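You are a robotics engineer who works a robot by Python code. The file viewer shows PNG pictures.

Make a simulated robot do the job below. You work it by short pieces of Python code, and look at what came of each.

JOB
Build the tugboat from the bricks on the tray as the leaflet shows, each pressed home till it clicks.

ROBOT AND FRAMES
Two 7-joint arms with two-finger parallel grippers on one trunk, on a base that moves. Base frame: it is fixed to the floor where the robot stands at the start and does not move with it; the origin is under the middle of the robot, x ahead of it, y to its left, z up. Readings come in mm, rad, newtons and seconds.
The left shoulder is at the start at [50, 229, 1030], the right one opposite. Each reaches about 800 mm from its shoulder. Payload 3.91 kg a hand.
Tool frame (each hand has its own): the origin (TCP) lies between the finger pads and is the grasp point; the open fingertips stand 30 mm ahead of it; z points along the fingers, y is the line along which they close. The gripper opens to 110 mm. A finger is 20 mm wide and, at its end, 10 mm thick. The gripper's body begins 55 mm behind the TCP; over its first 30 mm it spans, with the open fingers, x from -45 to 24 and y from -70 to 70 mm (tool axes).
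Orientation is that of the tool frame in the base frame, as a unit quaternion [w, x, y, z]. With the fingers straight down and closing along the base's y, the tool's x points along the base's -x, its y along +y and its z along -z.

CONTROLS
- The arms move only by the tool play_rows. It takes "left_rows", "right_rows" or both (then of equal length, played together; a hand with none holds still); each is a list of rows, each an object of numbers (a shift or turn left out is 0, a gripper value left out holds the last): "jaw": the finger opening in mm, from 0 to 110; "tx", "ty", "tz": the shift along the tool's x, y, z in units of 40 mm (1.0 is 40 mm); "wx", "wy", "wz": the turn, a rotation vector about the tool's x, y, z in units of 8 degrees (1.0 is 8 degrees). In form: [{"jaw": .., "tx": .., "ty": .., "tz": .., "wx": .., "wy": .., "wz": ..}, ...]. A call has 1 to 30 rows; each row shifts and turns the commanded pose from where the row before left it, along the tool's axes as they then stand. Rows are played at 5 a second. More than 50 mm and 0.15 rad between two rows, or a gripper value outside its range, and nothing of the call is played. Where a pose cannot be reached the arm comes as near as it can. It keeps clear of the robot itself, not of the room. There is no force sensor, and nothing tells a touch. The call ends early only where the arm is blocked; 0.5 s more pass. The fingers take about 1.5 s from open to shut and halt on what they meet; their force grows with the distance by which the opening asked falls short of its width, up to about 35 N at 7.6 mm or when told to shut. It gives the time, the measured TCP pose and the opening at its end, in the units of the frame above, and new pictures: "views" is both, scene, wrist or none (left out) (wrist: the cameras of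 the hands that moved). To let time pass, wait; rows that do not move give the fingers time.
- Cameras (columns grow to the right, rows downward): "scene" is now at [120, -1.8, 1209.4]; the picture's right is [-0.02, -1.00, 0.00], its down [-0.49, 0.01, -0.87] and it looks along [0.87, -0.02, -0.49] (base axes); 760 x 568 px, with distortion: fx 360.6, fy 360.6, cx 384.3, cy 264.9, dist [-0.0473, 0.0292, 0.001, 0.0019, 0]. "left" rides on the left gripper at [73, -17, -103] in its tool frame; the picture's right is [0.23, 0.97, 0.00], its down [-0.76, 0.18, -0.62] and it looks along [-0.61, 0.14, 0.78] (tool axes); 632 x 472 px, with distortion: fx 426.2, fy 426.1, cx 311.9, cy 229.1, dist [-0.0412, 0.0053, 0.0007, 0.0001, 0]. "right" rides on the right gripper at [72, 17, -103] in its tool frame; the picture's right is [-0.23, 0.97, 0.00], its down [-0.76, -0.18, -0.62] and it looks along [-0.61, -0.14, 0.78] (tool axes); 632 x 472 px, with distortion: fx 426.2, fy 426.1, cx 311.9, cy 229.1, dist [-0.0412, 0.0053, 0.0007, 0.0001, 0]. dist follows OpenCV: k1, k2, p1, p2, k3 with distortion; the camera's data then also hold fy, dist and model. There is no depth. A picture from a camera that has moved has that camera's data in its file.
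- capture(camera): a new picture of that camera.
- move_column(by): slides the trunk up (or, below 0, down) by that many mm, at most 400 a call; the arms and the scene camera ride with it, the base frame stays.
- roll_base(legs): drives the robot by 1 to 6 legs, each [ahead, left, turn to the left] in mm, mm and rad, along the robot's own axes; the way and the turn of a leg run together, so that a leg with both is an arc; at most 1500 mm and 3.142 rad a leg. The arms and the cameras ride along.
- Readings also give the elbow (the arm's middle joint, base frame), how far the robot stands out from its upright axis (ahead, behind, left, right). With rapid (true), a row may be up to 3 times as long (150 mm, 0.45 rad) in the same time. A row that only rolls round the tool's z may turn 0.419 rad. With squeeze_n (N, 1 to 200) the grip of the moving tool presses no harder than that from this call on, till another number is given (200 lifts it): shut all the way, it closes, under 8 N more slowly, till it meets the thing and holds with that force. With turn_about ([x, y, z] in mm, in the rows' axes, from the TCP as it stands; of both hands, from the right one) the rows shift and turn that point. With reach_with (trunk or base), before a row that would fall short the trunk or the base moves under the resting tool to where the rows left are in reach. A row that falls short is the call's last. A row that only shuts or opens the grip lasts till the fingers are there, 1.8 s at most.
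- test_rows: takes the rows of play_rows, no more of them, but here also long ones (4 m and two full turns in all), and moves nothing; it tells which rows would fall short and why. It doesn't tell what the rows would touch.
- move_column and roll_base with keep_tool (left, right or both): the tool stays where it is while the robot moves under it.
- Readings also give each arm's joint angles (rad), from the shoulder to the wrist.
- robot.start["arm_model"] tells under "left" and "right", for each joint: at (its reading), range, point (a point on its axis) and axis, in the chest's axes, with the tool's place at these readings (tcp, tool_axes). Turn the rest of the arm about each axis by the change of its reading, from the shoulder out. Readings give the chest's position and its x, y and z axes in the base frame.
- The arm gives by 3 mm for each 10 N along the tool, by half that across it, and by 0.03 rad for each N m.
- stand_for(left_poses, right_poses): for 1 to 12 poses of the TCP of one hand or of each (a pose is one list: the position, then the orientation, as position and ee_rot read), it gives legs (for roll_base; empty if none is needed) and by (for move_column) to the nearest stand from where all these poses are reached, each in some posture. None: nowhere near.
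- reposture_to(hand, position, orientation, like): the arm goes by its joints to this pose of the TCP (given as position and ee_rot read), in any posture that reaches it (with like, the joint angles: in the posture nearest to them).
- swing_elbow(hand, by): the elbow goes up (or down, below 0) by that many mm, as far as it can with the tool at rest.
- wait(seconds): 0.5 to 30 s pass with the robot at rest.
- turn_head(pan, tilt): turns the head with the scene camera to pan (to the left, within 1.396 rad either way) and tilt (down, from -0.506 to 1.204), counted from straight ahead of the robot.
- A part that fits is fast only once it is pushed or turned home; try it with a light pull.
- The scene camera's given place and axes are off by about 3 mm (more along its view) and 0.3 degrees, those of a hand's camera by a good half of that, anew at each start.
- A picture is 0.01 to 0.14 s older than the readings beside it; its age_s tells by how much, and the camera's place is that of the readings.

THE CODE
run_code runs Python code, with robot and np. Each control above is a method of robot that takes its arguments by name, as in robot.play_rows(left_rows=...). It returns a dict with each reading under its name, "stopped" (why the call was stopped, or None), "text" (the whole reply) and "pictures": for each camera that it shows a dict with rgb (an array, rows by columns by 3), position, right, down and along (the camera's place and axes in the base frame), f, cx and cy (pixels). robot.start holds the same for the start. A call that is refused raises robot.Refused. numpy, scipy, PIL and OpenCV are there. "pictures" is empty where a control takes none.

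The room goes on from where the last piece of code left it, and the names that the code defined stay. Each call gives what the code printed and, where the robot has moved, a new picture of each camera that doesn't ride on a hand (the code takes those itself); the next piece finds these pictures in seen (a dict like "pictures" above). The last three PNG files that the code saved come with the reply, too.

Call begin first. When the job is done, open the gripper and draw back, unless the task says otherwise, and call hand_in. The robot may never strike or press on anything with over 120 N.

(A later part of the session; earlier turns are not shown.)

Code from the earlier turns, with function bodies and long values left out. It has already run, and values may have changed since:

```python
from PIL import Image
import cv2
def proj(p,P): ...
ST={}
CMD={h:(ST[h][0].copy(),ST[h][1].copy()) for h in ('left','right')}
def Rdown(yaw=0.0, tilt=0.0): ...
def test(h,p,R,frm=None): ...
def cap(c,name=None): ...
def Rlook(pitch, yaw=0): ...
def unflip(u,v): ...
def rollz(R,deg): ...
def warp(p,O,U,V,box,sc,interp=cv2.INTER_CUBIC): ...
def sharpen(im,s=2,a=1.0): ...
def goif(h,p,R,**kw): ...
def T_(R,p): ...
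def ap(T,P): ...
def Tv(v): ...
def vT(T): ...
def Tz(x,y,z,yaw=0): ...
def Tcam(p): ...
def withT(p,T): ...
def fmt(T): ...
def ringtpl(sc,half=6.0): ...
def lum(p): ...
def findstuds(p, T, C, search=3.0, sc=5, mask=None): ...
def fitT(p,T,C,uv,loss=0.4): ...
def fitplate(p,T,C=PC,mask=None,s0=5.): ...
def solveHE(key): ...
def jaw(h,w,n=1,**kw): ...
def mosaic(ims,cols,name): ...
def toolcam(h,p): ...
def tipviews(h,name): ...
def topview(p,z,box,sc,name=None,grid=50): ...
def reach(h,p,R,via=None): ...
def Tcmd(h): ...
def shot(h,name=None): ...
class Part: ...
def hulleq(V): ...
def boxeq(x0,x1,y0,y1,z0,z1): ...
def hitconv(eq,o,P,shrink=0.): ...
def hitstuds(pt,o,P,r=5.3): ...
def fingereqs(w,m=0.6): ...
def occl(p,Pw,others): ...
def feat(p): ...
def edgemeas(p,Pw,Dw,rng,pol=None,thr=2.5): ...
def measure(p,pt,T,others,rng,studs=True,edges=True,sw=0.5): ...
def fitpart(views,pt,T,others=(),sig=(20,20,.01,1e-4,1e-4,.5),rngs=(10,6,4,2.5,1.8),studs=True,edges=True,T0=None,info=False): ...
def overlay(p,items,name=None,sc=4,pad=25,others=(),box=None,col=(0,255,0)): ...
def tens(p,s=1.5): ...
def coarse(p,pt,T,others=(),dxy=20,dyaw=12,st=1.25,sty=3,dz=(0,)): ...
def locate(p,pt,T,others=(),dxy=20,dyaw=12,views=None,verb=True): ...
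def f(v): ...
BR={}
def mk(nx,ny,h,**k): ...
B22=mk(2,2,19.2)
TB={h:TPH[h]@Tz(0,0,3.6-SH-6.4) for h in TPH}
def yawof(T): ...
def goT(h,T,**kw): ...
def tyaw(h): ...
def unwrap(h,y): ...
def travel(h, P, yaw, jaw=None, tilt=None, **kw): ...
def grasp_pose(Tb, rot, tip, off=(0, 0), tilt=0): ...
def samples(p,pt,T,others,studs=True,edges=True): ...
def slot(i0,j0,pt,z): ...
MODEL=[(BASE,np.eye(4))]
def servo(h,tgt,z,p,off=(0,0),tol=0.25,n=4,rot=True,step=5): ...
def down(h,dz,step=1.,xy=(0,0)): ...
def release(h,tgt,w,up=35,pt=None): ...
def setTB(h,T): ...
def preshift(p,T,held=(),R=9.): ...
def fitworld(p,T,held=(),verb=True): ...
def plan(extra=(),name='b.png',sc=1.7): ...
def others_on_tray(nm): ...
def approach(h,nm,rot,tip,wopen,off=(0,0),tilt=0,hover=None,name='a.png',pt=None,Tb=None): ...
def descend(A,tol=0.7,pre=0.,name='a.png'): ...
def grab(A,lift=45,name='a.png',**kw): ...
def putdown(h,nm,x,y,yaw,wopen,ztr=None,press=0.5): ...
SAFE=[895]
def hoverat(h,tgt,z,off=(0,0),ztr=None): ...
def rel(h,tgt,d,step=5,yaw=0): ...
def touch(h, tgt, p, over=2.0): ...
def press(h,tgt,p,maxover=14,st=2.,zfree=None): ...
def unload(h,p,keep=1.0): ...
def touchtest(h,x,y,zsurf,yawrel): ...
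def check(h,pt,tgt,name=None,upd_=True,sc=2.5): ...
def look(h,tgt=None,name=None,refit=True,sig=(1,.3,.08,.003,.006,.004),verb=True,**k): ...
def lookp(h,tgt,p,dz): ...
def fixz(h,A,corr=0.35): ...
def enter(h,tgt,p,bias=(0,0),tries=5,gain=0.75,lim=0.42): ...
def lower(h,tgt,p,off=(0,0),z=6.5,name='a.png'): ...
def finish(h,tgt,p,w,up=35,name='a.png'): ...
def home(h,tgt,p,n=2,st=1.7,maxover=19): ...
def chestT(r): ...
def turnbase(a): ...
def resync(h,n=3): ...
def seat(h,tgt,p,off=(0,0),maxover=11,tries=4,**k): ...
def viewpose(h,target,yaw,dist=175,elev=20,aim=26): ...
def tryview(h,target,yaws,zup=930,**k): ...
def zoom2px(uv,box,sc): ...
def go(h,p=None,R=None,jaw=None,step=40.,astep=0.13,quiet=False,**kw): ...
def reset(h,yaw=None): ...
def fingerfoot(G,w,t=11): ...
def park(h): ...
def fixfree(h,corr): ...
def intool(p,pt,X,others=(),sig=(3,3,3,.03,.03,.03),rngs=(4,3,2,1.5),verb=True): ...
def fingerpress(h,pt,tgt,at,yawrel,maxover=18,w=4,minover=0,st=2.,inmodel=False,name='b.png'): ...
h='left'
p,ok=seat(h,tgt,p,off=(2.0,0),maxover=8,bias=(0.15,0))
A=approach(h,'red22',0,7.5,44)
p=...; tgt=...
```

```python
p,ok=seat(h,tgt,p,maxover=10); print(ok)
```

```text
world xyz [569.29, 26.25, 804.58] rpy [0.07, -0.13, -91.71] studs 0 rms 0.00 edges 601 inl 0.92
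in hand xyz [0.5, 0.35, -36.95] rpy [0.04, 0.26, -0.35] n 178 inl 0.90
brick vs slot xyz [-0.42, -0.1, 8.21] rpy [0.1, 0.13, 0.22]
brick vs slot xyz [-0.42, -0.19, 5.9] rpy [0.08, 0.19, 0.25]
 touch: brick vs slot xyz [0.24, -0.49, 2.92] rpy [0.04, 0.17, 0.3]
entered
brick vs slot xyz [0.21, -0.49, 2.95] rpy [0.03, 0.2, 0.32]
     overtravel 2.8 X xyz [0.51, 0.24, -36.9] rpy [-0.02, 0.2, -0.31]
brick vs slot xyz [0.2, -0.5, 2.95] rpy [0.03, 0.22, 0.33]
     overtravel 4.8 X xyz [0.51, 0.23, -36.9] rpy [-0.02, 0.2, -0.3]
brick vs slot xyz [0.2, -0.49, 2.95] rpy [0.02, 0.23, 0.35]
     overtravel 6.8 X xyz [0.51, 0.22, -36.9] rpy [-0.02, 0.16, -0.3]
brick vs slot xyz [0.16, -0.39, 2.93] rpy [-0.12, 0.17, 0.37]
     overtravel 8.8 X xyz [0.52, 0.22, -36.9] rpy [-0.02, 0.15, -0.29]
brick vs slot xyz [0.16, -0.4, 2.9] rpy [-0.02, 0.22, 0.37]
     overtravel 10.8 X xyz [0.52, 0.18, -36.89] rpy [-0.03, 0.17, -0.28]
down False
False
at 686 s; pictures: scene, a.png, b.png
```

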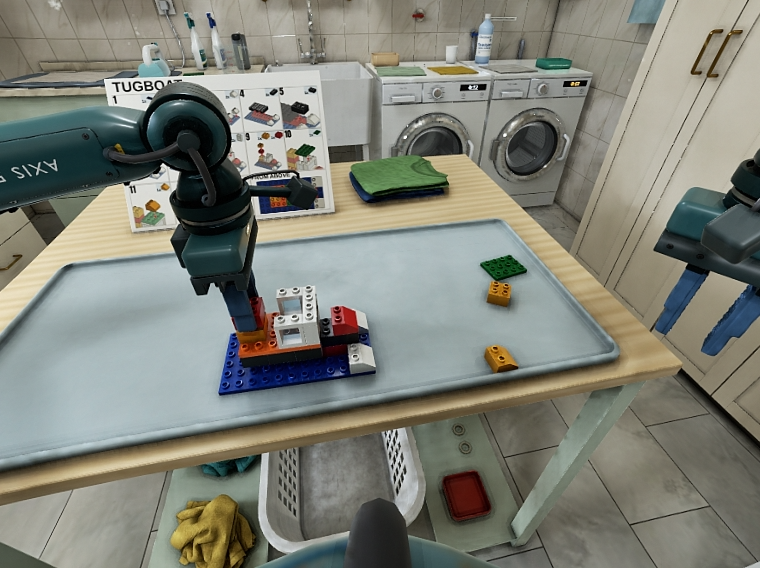

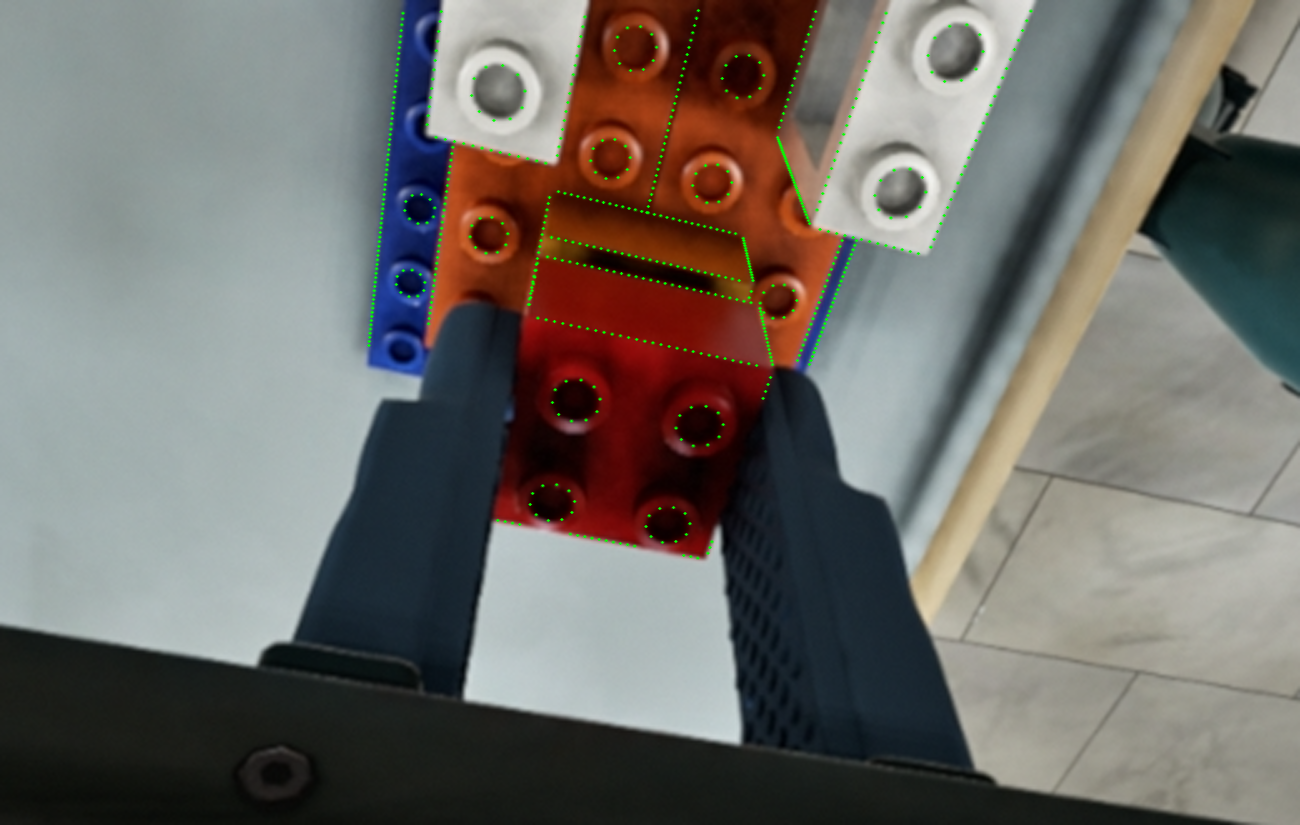

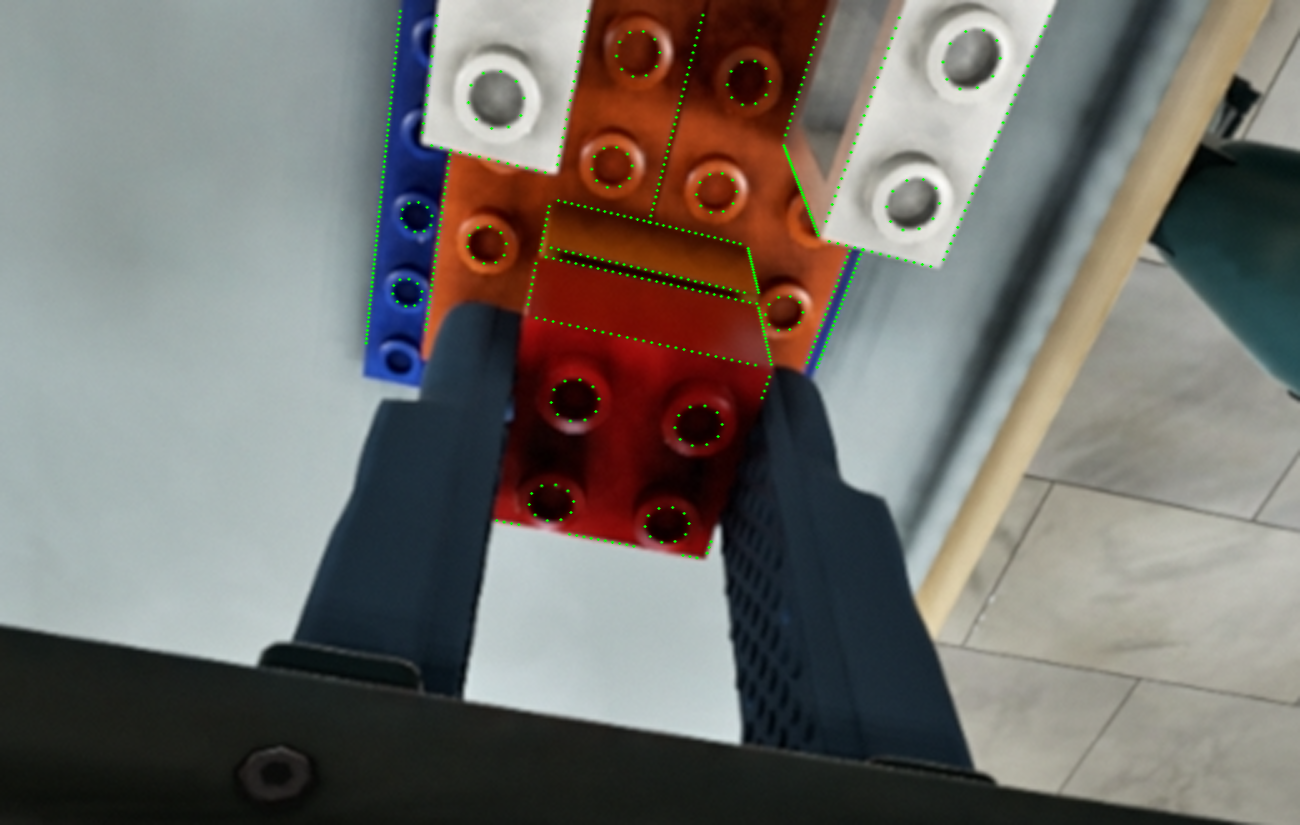

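```python
unload(h,p,0.3); p=look(h,tgt,verb=False)
down(h,-4,step=2); p=look(h,tgt,verb=False); print(fmt(p['TB']))
setTB(h,p['TB']); TB[h][2,3]=p['TB'][2,3]
p,ok=enter(h,tgt,p,bias=(0.0,0.15),lim=0.3)
print(ok); overlay(p,p['items'],'b.png',sc=2.5,box=(60,0,580,330))
```

```text
brick vs slot xyz [0.24, -0.36, 2.87] rpy [0.09, 0.17, 0.35]
brick vs slot xyz [0.34, -1.13, 6.2] rpy [0.11, 0.15, 0.3]
xyz [568.18, 25.85, 805.14] rpy [0.08, -0.13, -91.77]
brick vs slot xyz [-0.45, 0.09, 6.36] rpy [0.1, 0.16, 0.04]
 touch: brick vs slot xyz [0.6, 0.35, 2.42] rpy [0.09, 0.22, -0.28]
entered
True
at 689 s; pictures: scene, b.png
```

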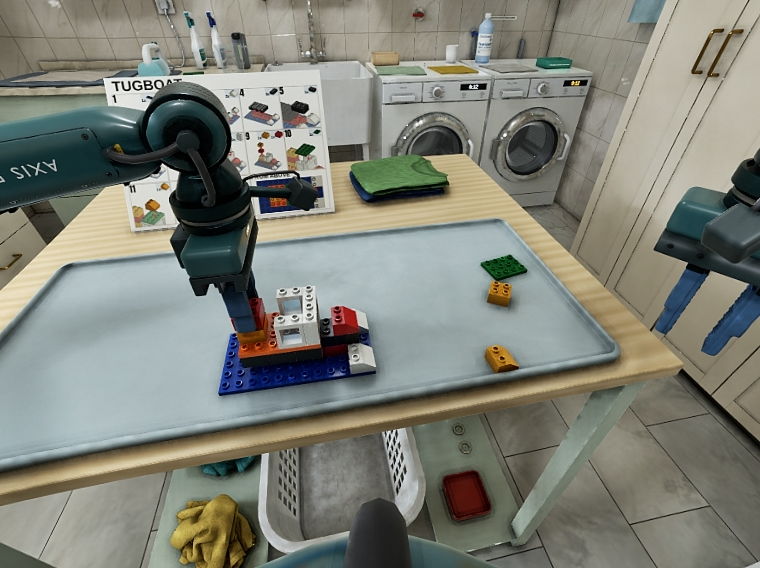

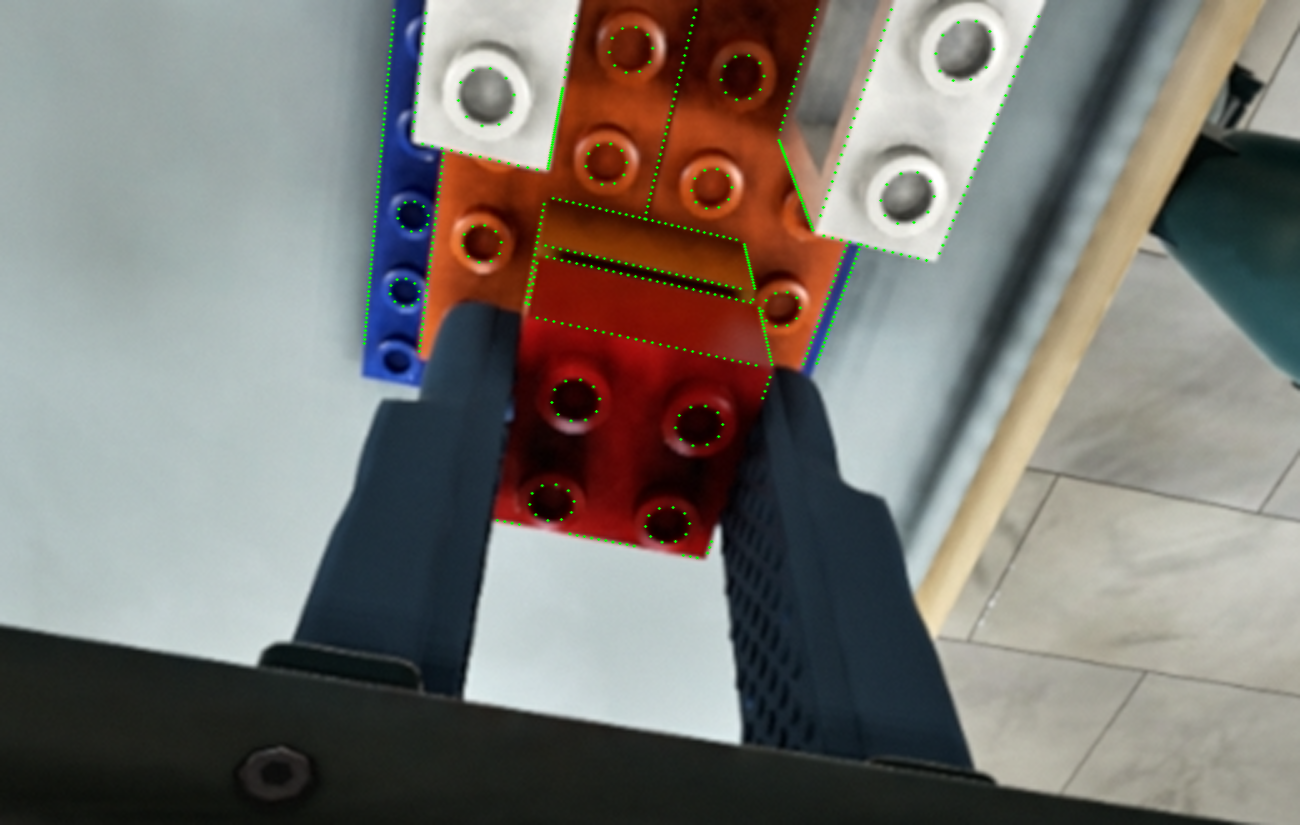

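```python
p,ok=press(h,tgt,p,maxover=9); print(ok)
if ok: p=home(h,tgt,p)
overlay(p,p['items'],'b.png',sc=2.5,box=(60,0,580,330))
```

```text
brick vs slot xyz [0.62, 0.33, 2.14] rpy [-0.07, 0.16, -0.4]
     overtravel 2.0 X xyz [0.51, 0.25, -36.91] rpy [0.0, 0.19, -0.3]
brick vs slot xyz [0.6, 0.31, 2.01] rpy [-0.06, 0.16, -0.38]
     overtravel 3.8 X xyz [0.51, 0.25, -36.91] rpy [0.0, 0.18, -0.3]
brick vs slot xyz [0.59, 0.32, 1.73] rpy [-0.15, 0.08, -0.34]
     overtravel 5.5 X xyz [0.53, 0.25, -36.91] rpy [-0.0, 0.15, -0.28]
brick vs slot xyz [0.62, 0.29, 1.31] rpy [-0.21, -0.0, -0.34]
     overtravel 7.1 X xyz [0.55, 0.23, -36.88] rpy [-0.01, 0.09, -0.29]
brick vs slot xyz [0.63, 0.23, -1.06] rpy [-0.21, -0.12, -0.31]
     overtravel 6.5 X xyz [0.54, 0.18, -36.88] rpy [-0.05, 0.14, -0.27]
True
brick vs slot xyz [0.63, 0.21, -1.05] rpy [-0.22, -0.14, -0.29]
     overtravel 8.3 X xyz [0.54, 0.16, -36.89] rpy [-0.05, 0.11, -0.25]
brick vs slot xyz [0.63, 0.21, -1.06] rpy [-0.22, -0.15, -0.3]
     overtravel 10.0 X xyz [0.54, 0.16, -36.87] rpy [-0.05, 0.1, -0.26]
at 693 s; pictures: scene, b.png
```

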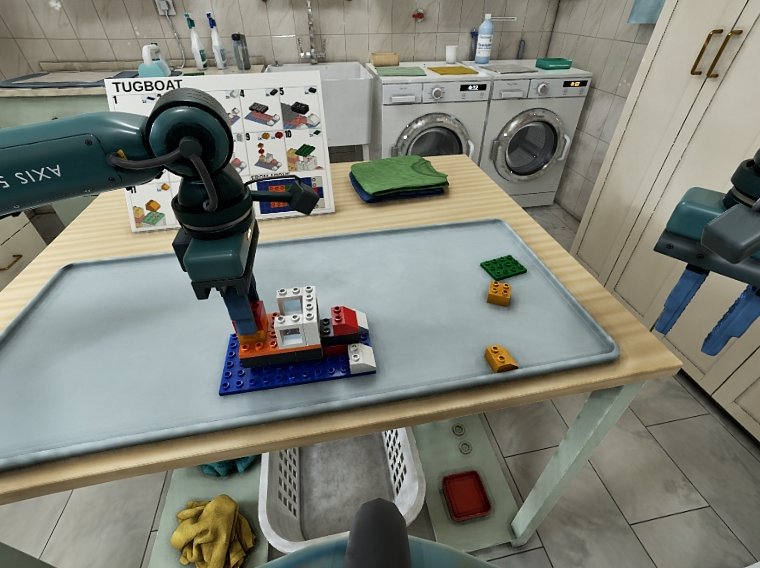

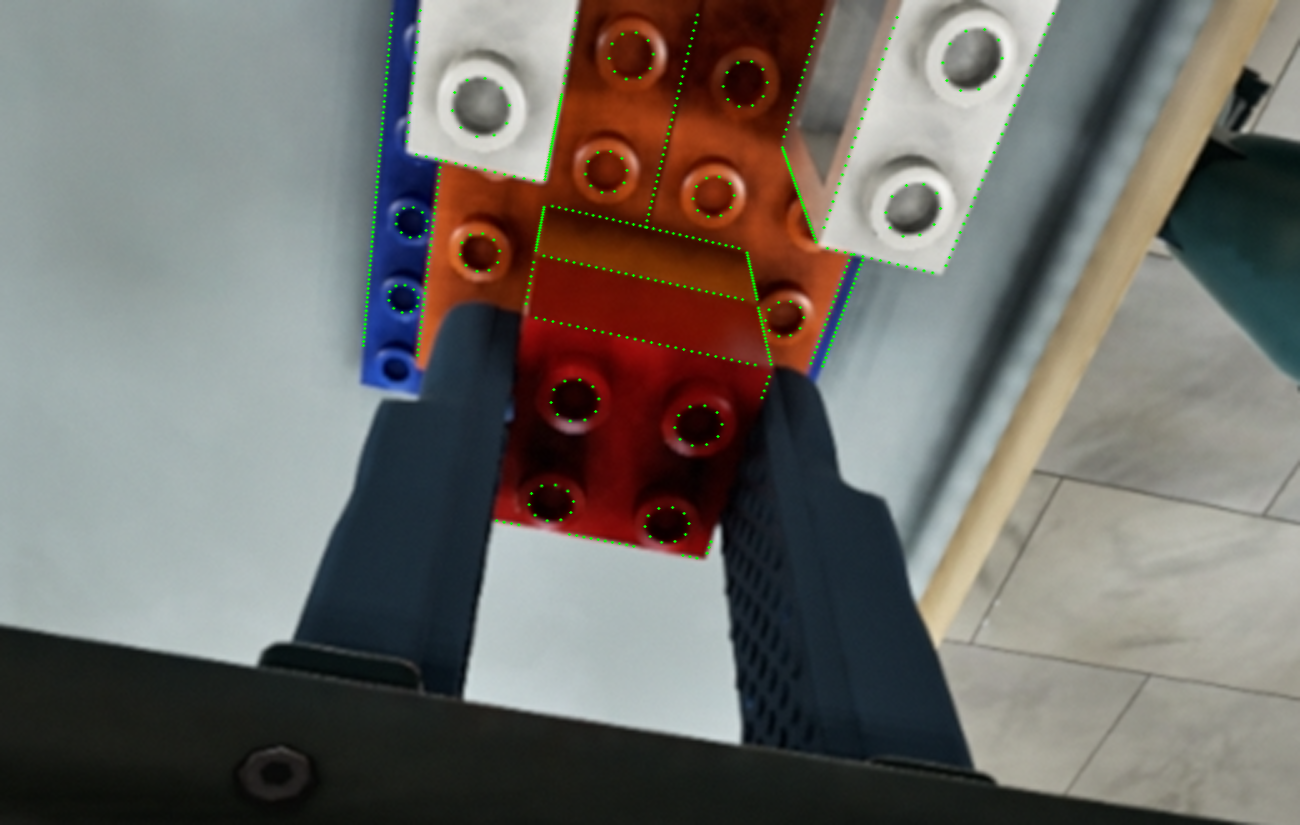

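```python
p=finish(h,tgt,p,42,up=35,name='b.png')
go(h,[CMD[h][0][0],CMD[h][0][1],970],step=15)
travel(h,[500,330,970],40)
h='right'
reset(h); go(h,None,Rdown(tyaw(h)))
pt,T=BR['yelB']; BR['yelB']=(pt,T@Tz(0,0,0,-90))
G=grasp_pose(BR['yelB'][1],0,7.5); plan(fingerfoot(G,44),name='c.png')
A=approach(h,'yelB',0,7.5,44)
```

```text
world xyz [569.11, 26.16, 805.54] rpy [-0.01, -0.21, -91.27] studs 1 rms 0.05 edges 640 inl 0.85
placed vs slot xyz [0.01, 0.01, -0.48] rpy [-0.04, 0.56, 0.04] n 247 inl 0.90
left p [568.5  73.7 970.9] err [-1.5  0.1  0.9] rerr(deg) [-0.07 -0.09  0.1 ] w 42.6 j [ 1.87  0.73 -1.49  1.88 -1.27  1.77 -0.21] t 697.3
left p [497.9 328.5 972.4] err [-2.1 -1.5  2.4] rerr(deg) [-0.16  0.05  0.1 ] w 42.6 j [ 1.81  1.59 -1.28  2.15 -1.26  2.   -1.61] t 699.1
right p [ 410.6 -350.7  961.8] err [1.  0.9 0.5] rerr(deg) [ 0.18 -0.19  0.  ] w 25.9 j [ 2.18  1.23 -1.78  2.16 -1.2   1.76 -1.42] t 699.6
right p [ 622.1 -284.8  950.1] err [ 1.7 -1.6  2.1] rerr(deg) [-0.03 -0.23 -0.18] w 44.0 j [ 1.94  0.55 -1.78  1.35 -1.27  1.63 -2.01] t 701.2
high  xyz [616.33, -284.86, 804.25] rpy [-0.0, -0.0, -31.66] 257 0.98
hover xyz [616.51, -285.26, 803.15] rpy [0.0, -0.0, -31.64] 254 0.97
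at 703 s; pictures: scene, b.png, c.png, a.png
```

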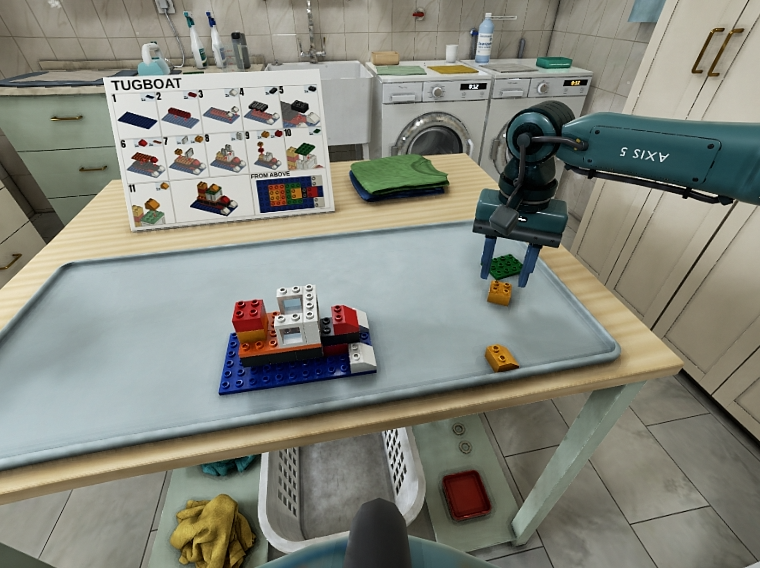

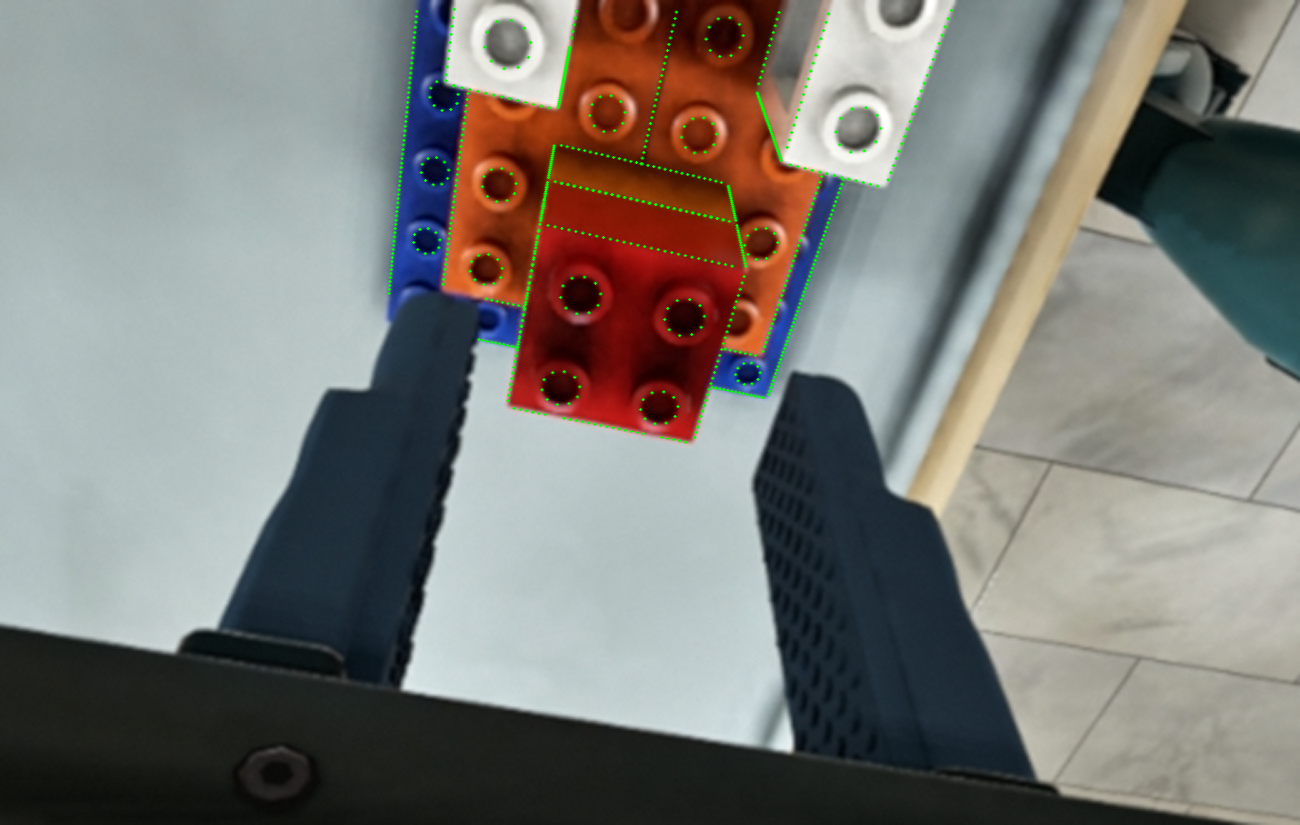

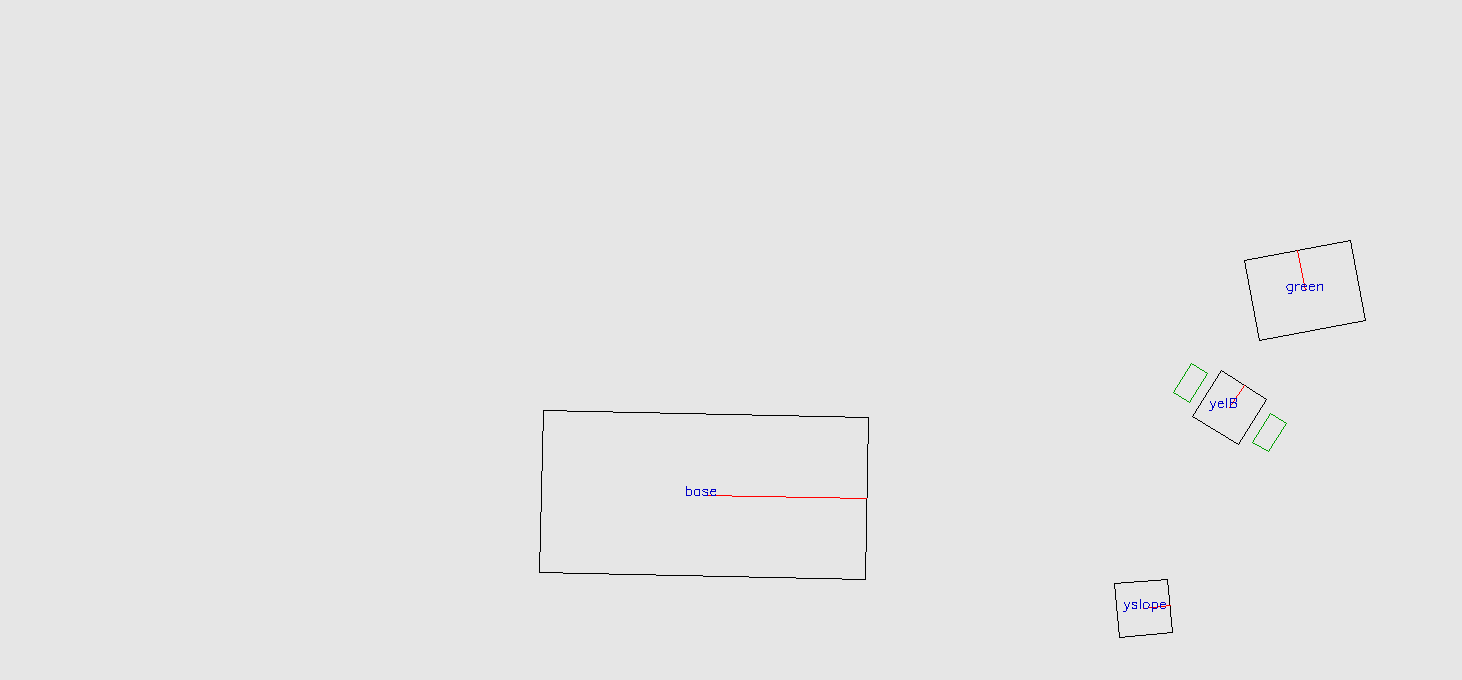

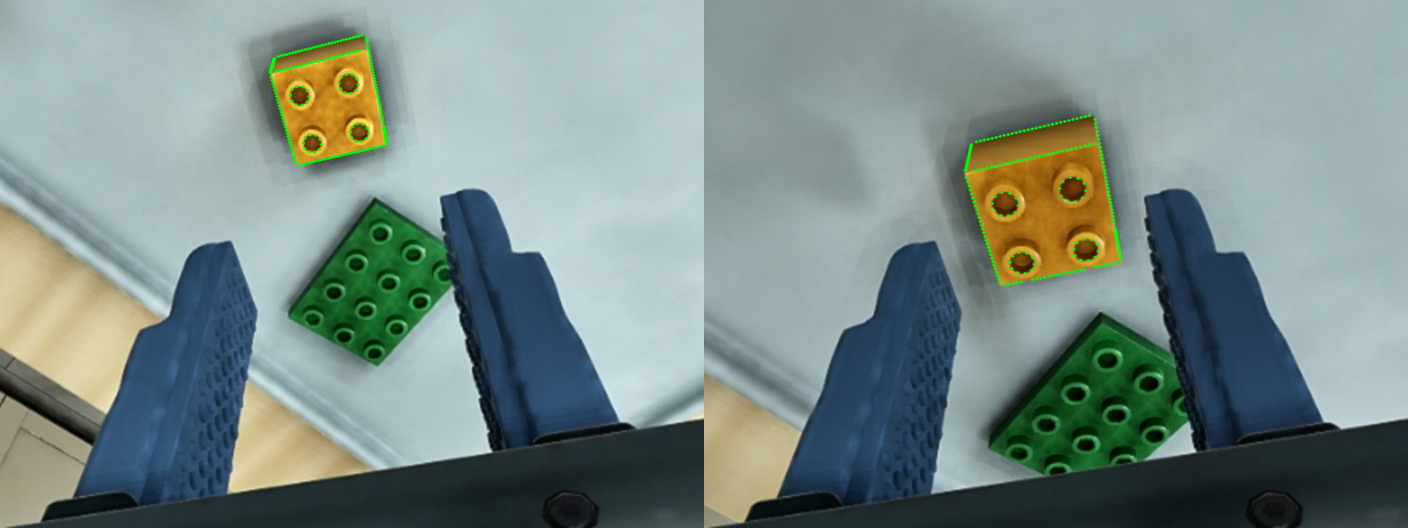

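```python
if A and descend(A):
    grab(A,lift=60,name='b.png'); fixfree(h,0.2)
    if ST[h+'_w']>25:
        tgt=slot(2,2,B22,89.6); print(fmt(tgt))
        p=hoverat(h,tgt,14)
```

```text
grasp err xyz [0.62, 0.75, -0.44] rpy [-0.0, -0.0, 0.09] 246 0.94
width 30.1
in hand xyz [0.7, -0.25, -38.23] rpy [-0.04, 0.4, -0.01] n 185 inl 0.85
width 30.1
held xyz [0.59, -0.23, -38.03] rpy [-0.04, 0.4, -0.01]
xyz [-48.0, 0.0, 89.6] rpy [0.0, 0.0, 0.0]
right p [572.1  74.9 956.8] err [ 1.4 -0.5  0.9] rerr(deg) [ 0.04 -0.32  0.06] w 30.1 j [ 2.03 -0.29 -1.76  1.05 -1.04  1.52 -0.46] t 711.4
brick vs slot xyz [-4.44, 2.67, 24.26] rpy [0.21, 0.37, 0.05]
world xyz [565.93, 22.45, 803.38] rpy [-0.23, 0.07, -91.41] studs 5 rms 0.17 edges 987 inl 0.97
in hand xyz [0.51, -0.23, -38.04] rpy [-0.01, 0.54, -0.04] n 185 inl 0.87
brick vs slot xyz [-0.57, -0.31, 14.81] rpy [0.22, 0.47, 0.14]
at 713 s; pictures: scene, b.png, a.png
```

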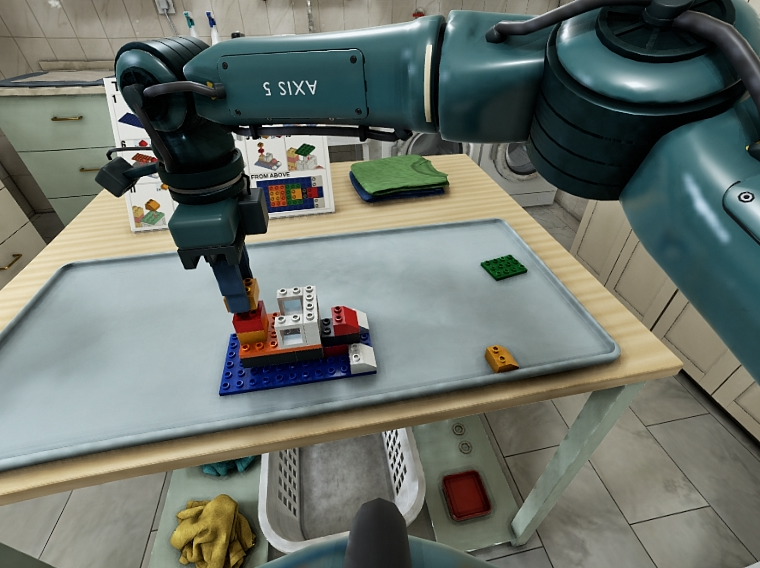

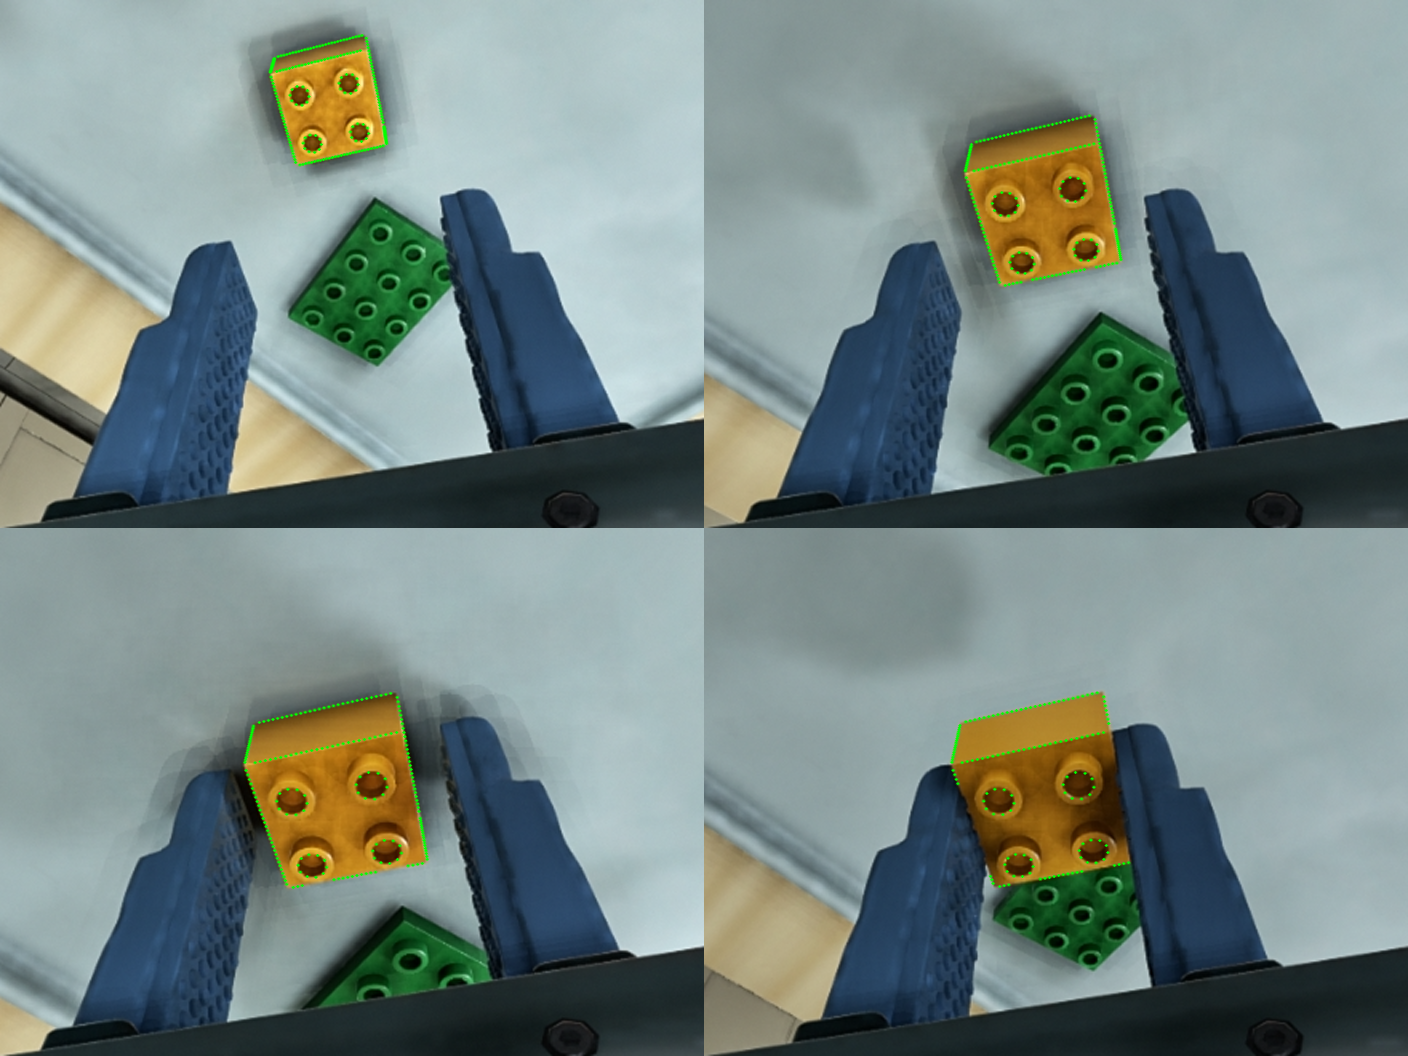

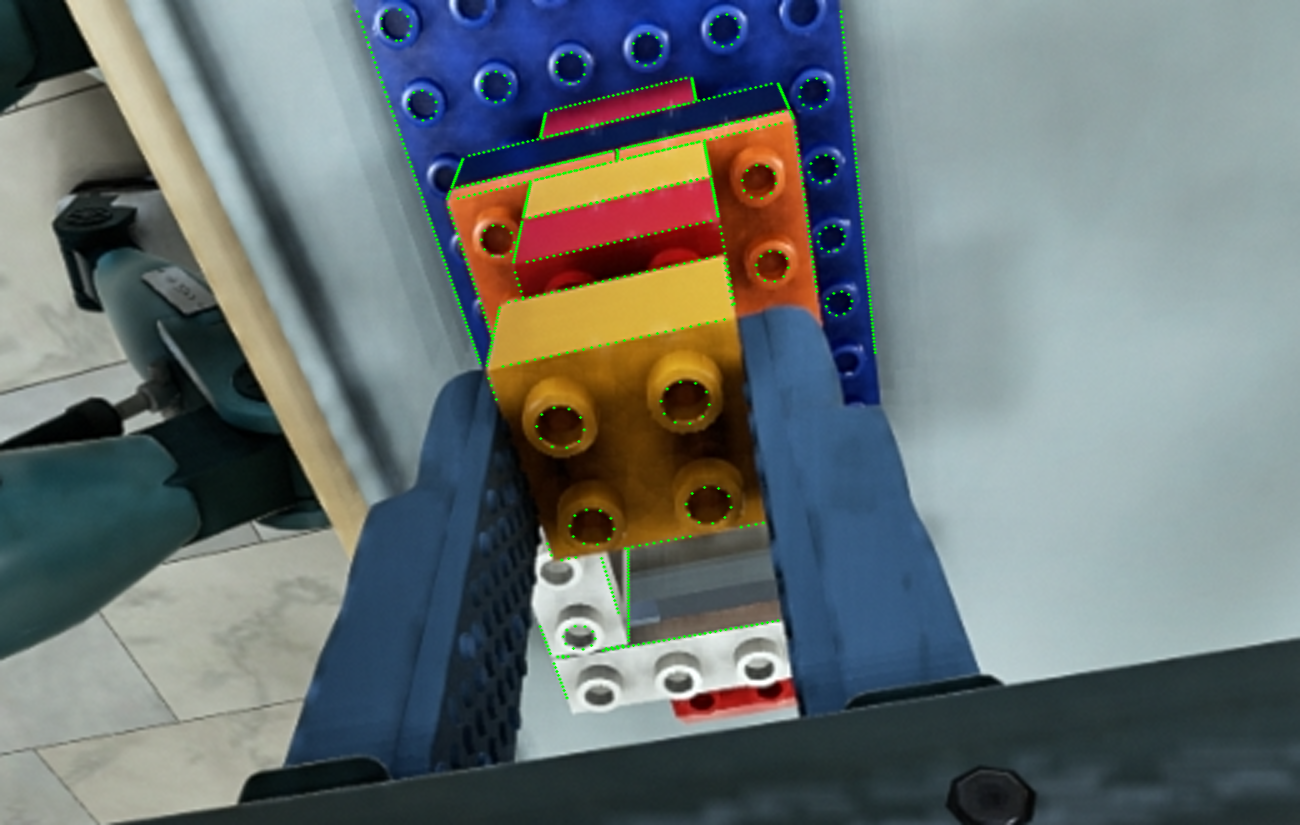

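```python
p,ok=seat(h,tgt,p,maxover=9,bias=(0.1,0)); print(ok)
```

```text
world xyz [565.5, 23.54, 803.26] rpy [-0.22, 0.14, -91.54] studs 5 rms 0.24 edges 923 inl 0.95
in hand xyz [0.52, -0.2, -38.02] rpy [0.04, 0.53, -0.06] n 185 inl 0.87
brick vs slot xyz [0.99, 0.43, 6.58] rpy [0.26, 0.39, 0.12]
brick vs slot xyz [-0.5, -0.06, 6.55] rpy [0.29, 0.36, 0.1]
brick vs slot xyz [-0.02, 0.26, 5.12] rpy [0.25, 0.41, 0.11]
 touch: brick vs slot xyz [-0.16, 0.03, 3.21] rpy [0.32, 0.43, 0.12]
entered
brick vs slot xyz [0.14, -0.24, 2.68] rpy [0.34, 0.43, 0.11]
     overtravel 2.4 X xyz [0.5, -0.2, -37.95] rpy [0.03, 0.5, -0.06]
brick vs slot xyz [0.12, -0.22, 2.48] rpy [0.41, 0.46, 0.09]
     overtravel 4.1 X xyz [0.49, -0.19, -37.91] rpy [0.03, 0.46, -0.05]
brick vs slot xyz [0.14, -0.21, 2.3] rpy [0.43, 0.49, 0.1]
     overtravel 5.8 X xyz [0.49, -0.19, -37.89] rpy [0.02, 0.44, -0.03]
brick vs slot xyz [0.06, -0.18, -0.18] rpy [0.47, 0.41, 0.08]
     overtravel 5.3 X xyz [0.53, -0.19, -37.89] rpy [0.03, 0.35, -0.06]
down True
brick vs slot xyz [0.07, -0.22, -0.35] rpy [0.41, 0.45, 0.07]
     overtravel 7.0 X xyz [0.52, -0.23, -37.96] rpy [-0.0, 0.45, -0.04]
brick vs slot xyz [0.08, -0.23, -0.42] rpy [0.38, 0.46, 0.09]
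     overtravel 8.7 X xyz [0.51, -0.23, -37.97] rpy [-0.01, 0.47, -0.02]
True
at 720 s; pictures: scene, a.png, b.png
```

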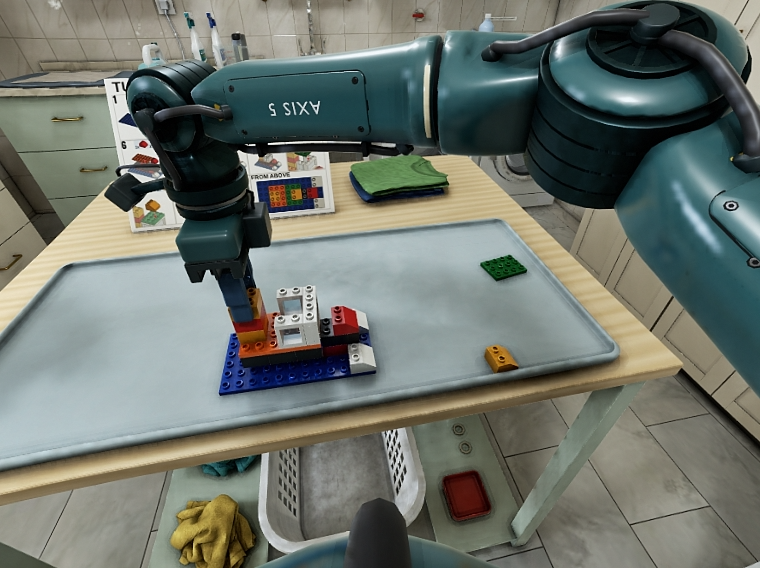

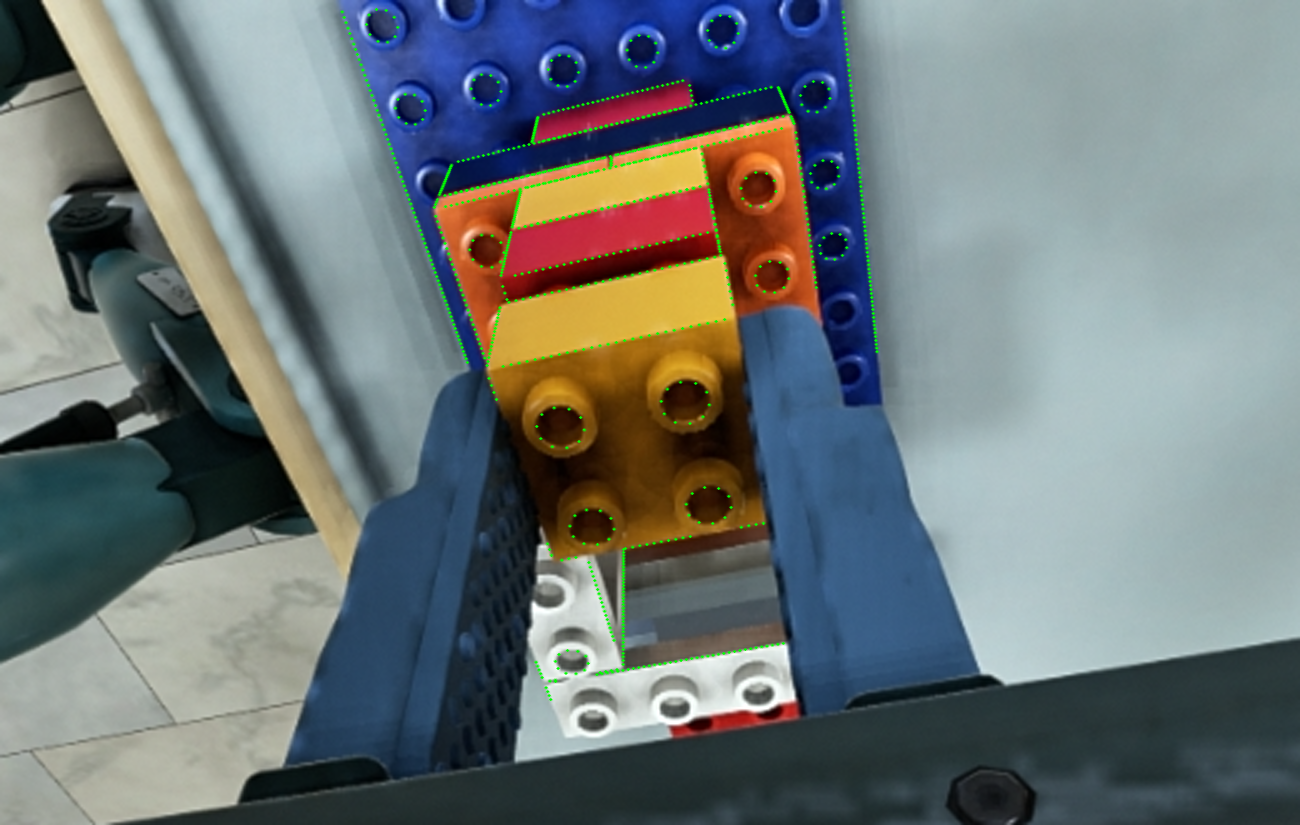

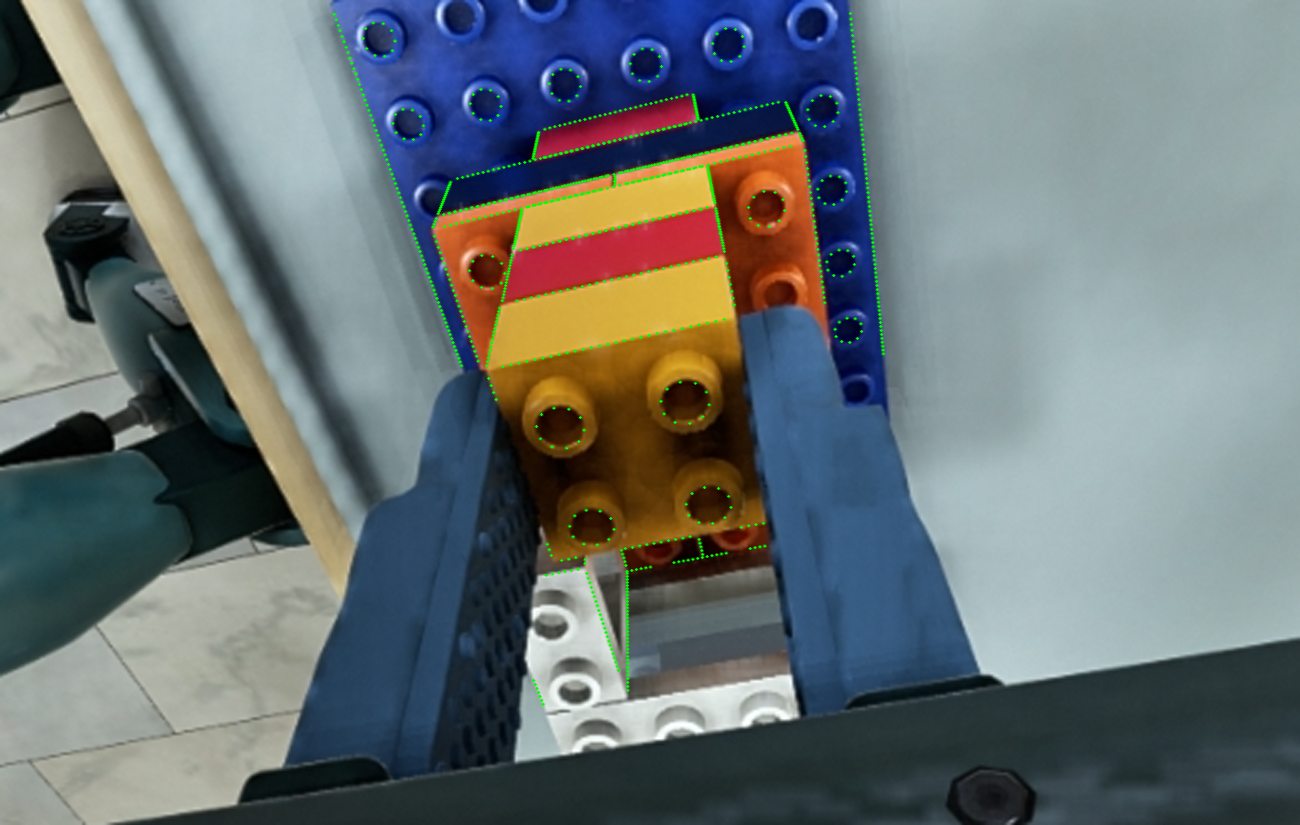

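```python
p=finish(h,tgt,p,42,up=30,name='b.png')
SAFE[0]=972
go(h,[CMD[h][0][0],CMD[h][0][1],975],step=15)
A=approach(h,'green',0,2.3,76)
if A:
    q=shot(h); G=grasp_pose(A['Tb'],0,2.3)
    im=q['rgb'].copy()
    for c in fingerfoot(G,76):
        u=proj(q,np.array(c)); cv2.polylines(im,[np.round(u).astype(np.int32).reshape(-1,1,2)],True,(255,0,0),1)
    Image.fromarray(im).resize((1264,944)).save('c.png')
```

```text
world xyz [566.09, 22.13, 803.75] rpy [-0.21, 0.03, -91.45] studs 6 rms 0.22 edges 1471 inl 0.94
placed vs slot xyz [0.0, -0.01, -0.37] rpy [0.4, 0.56, 0.02] n 252 inl 0.88
right p [570.4  72.2 974.2] err [ 2.9  1.2 -0.8] rerr(deg) [ 0.11 -0.23  0.27] w 42.6 j [ 2.05 -0.27 -1.73  1.05 -1.03  1.56 -0.47] t 723.9
NOT REACHED right hand would fall short: row 6 (row 6: joint 7 at its end (1 is at the shoulder); short by 9.0 mm and 0.035 rad; another posture of the arm reaches the last pose; with reach_with the robot looks for a place from which the rows
at 724 s; pictures: scene, b.png
```

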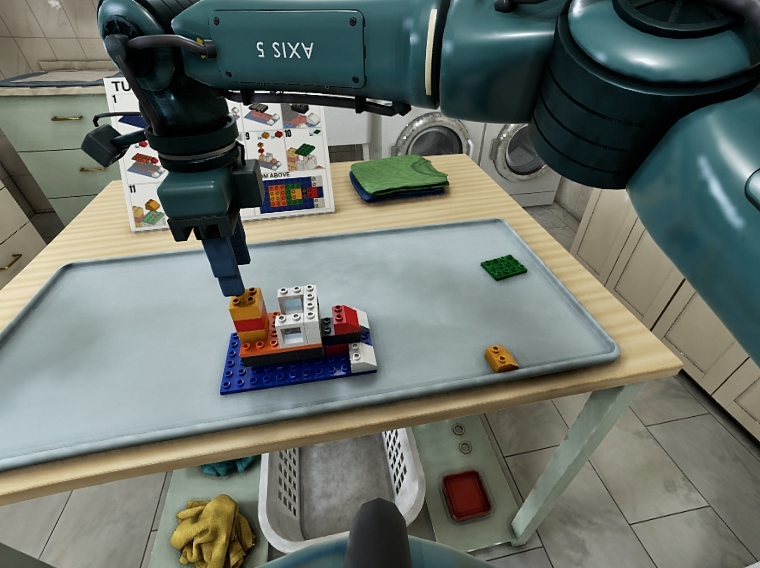

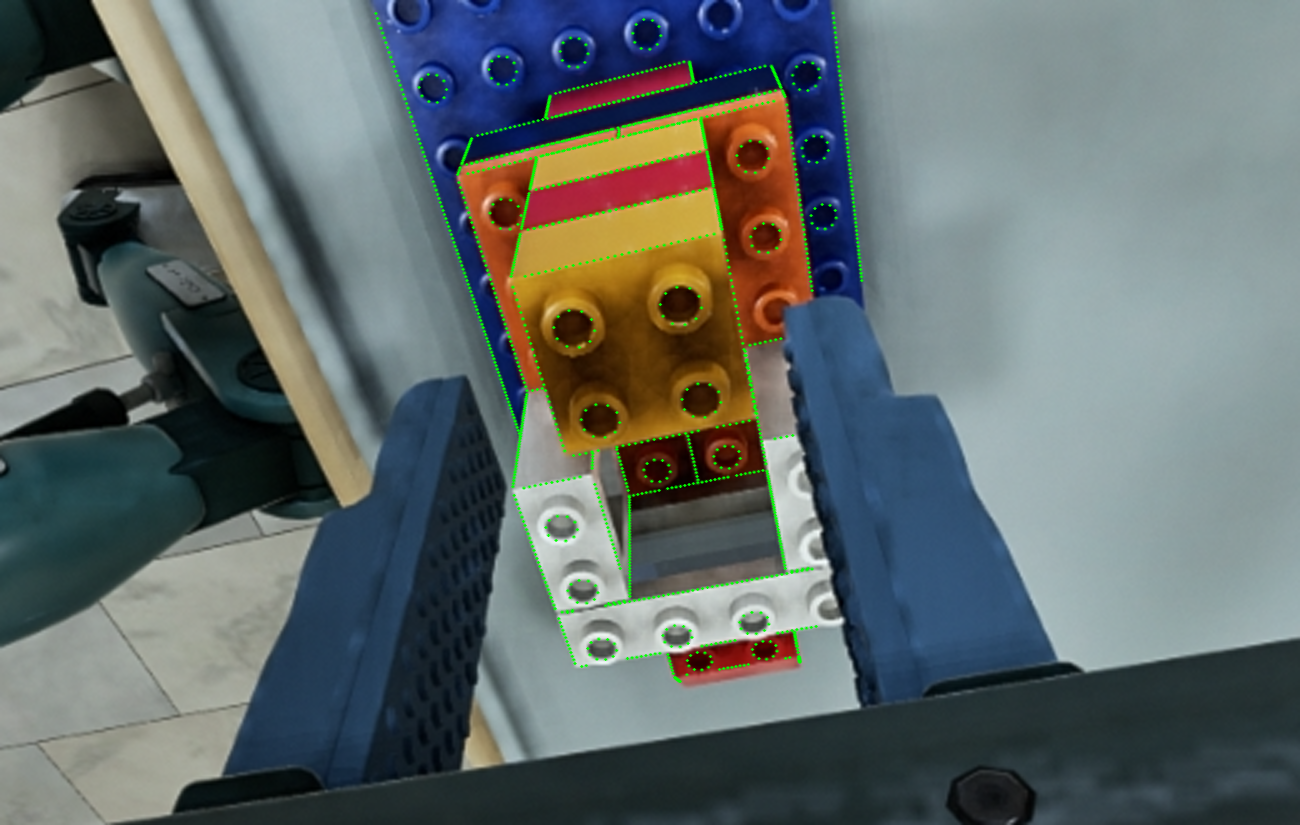

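```python
pt,T=BR['green']; BR['green']=(pt,T@Tz(0,0,0,180))
A=approach(h,'green',0,2.3,76)
if A:
    q=shot(h); G=grasp_pose(A['Tb'],0,2.3)
    im=q['rgb'].copy()
    for c in fingerfoot(G,76):
        u=proj(q,np.array(c)); cv2.polylines(im,[np.round(u).astype(np.int32).reshape(-1,1,2)],True,(255,0,0),1)
    Image.fromarray(im).resize((1264,944)).save('c.png')
```

```text
right p [ 690.2 -329.3  972.4] err [ 0.7 -1.7  0.4] rerr(deg) [ 0.36 -0.03  0.22] w 76.4 j [ 1.98  0.32 -2.04  0.78 -1.06  1.63  0.  ] t 726.6
high  xyz [685.7, -327.75, 804.25] rpy [0.0, -0.0, -169.54] 448 0.98
hover xyz [685.9, -328.05, 803.71] rpy [0.0, -0.0, -169.34] 493 0.98
at 729 s; pictures: scene, a.png, c.png
```

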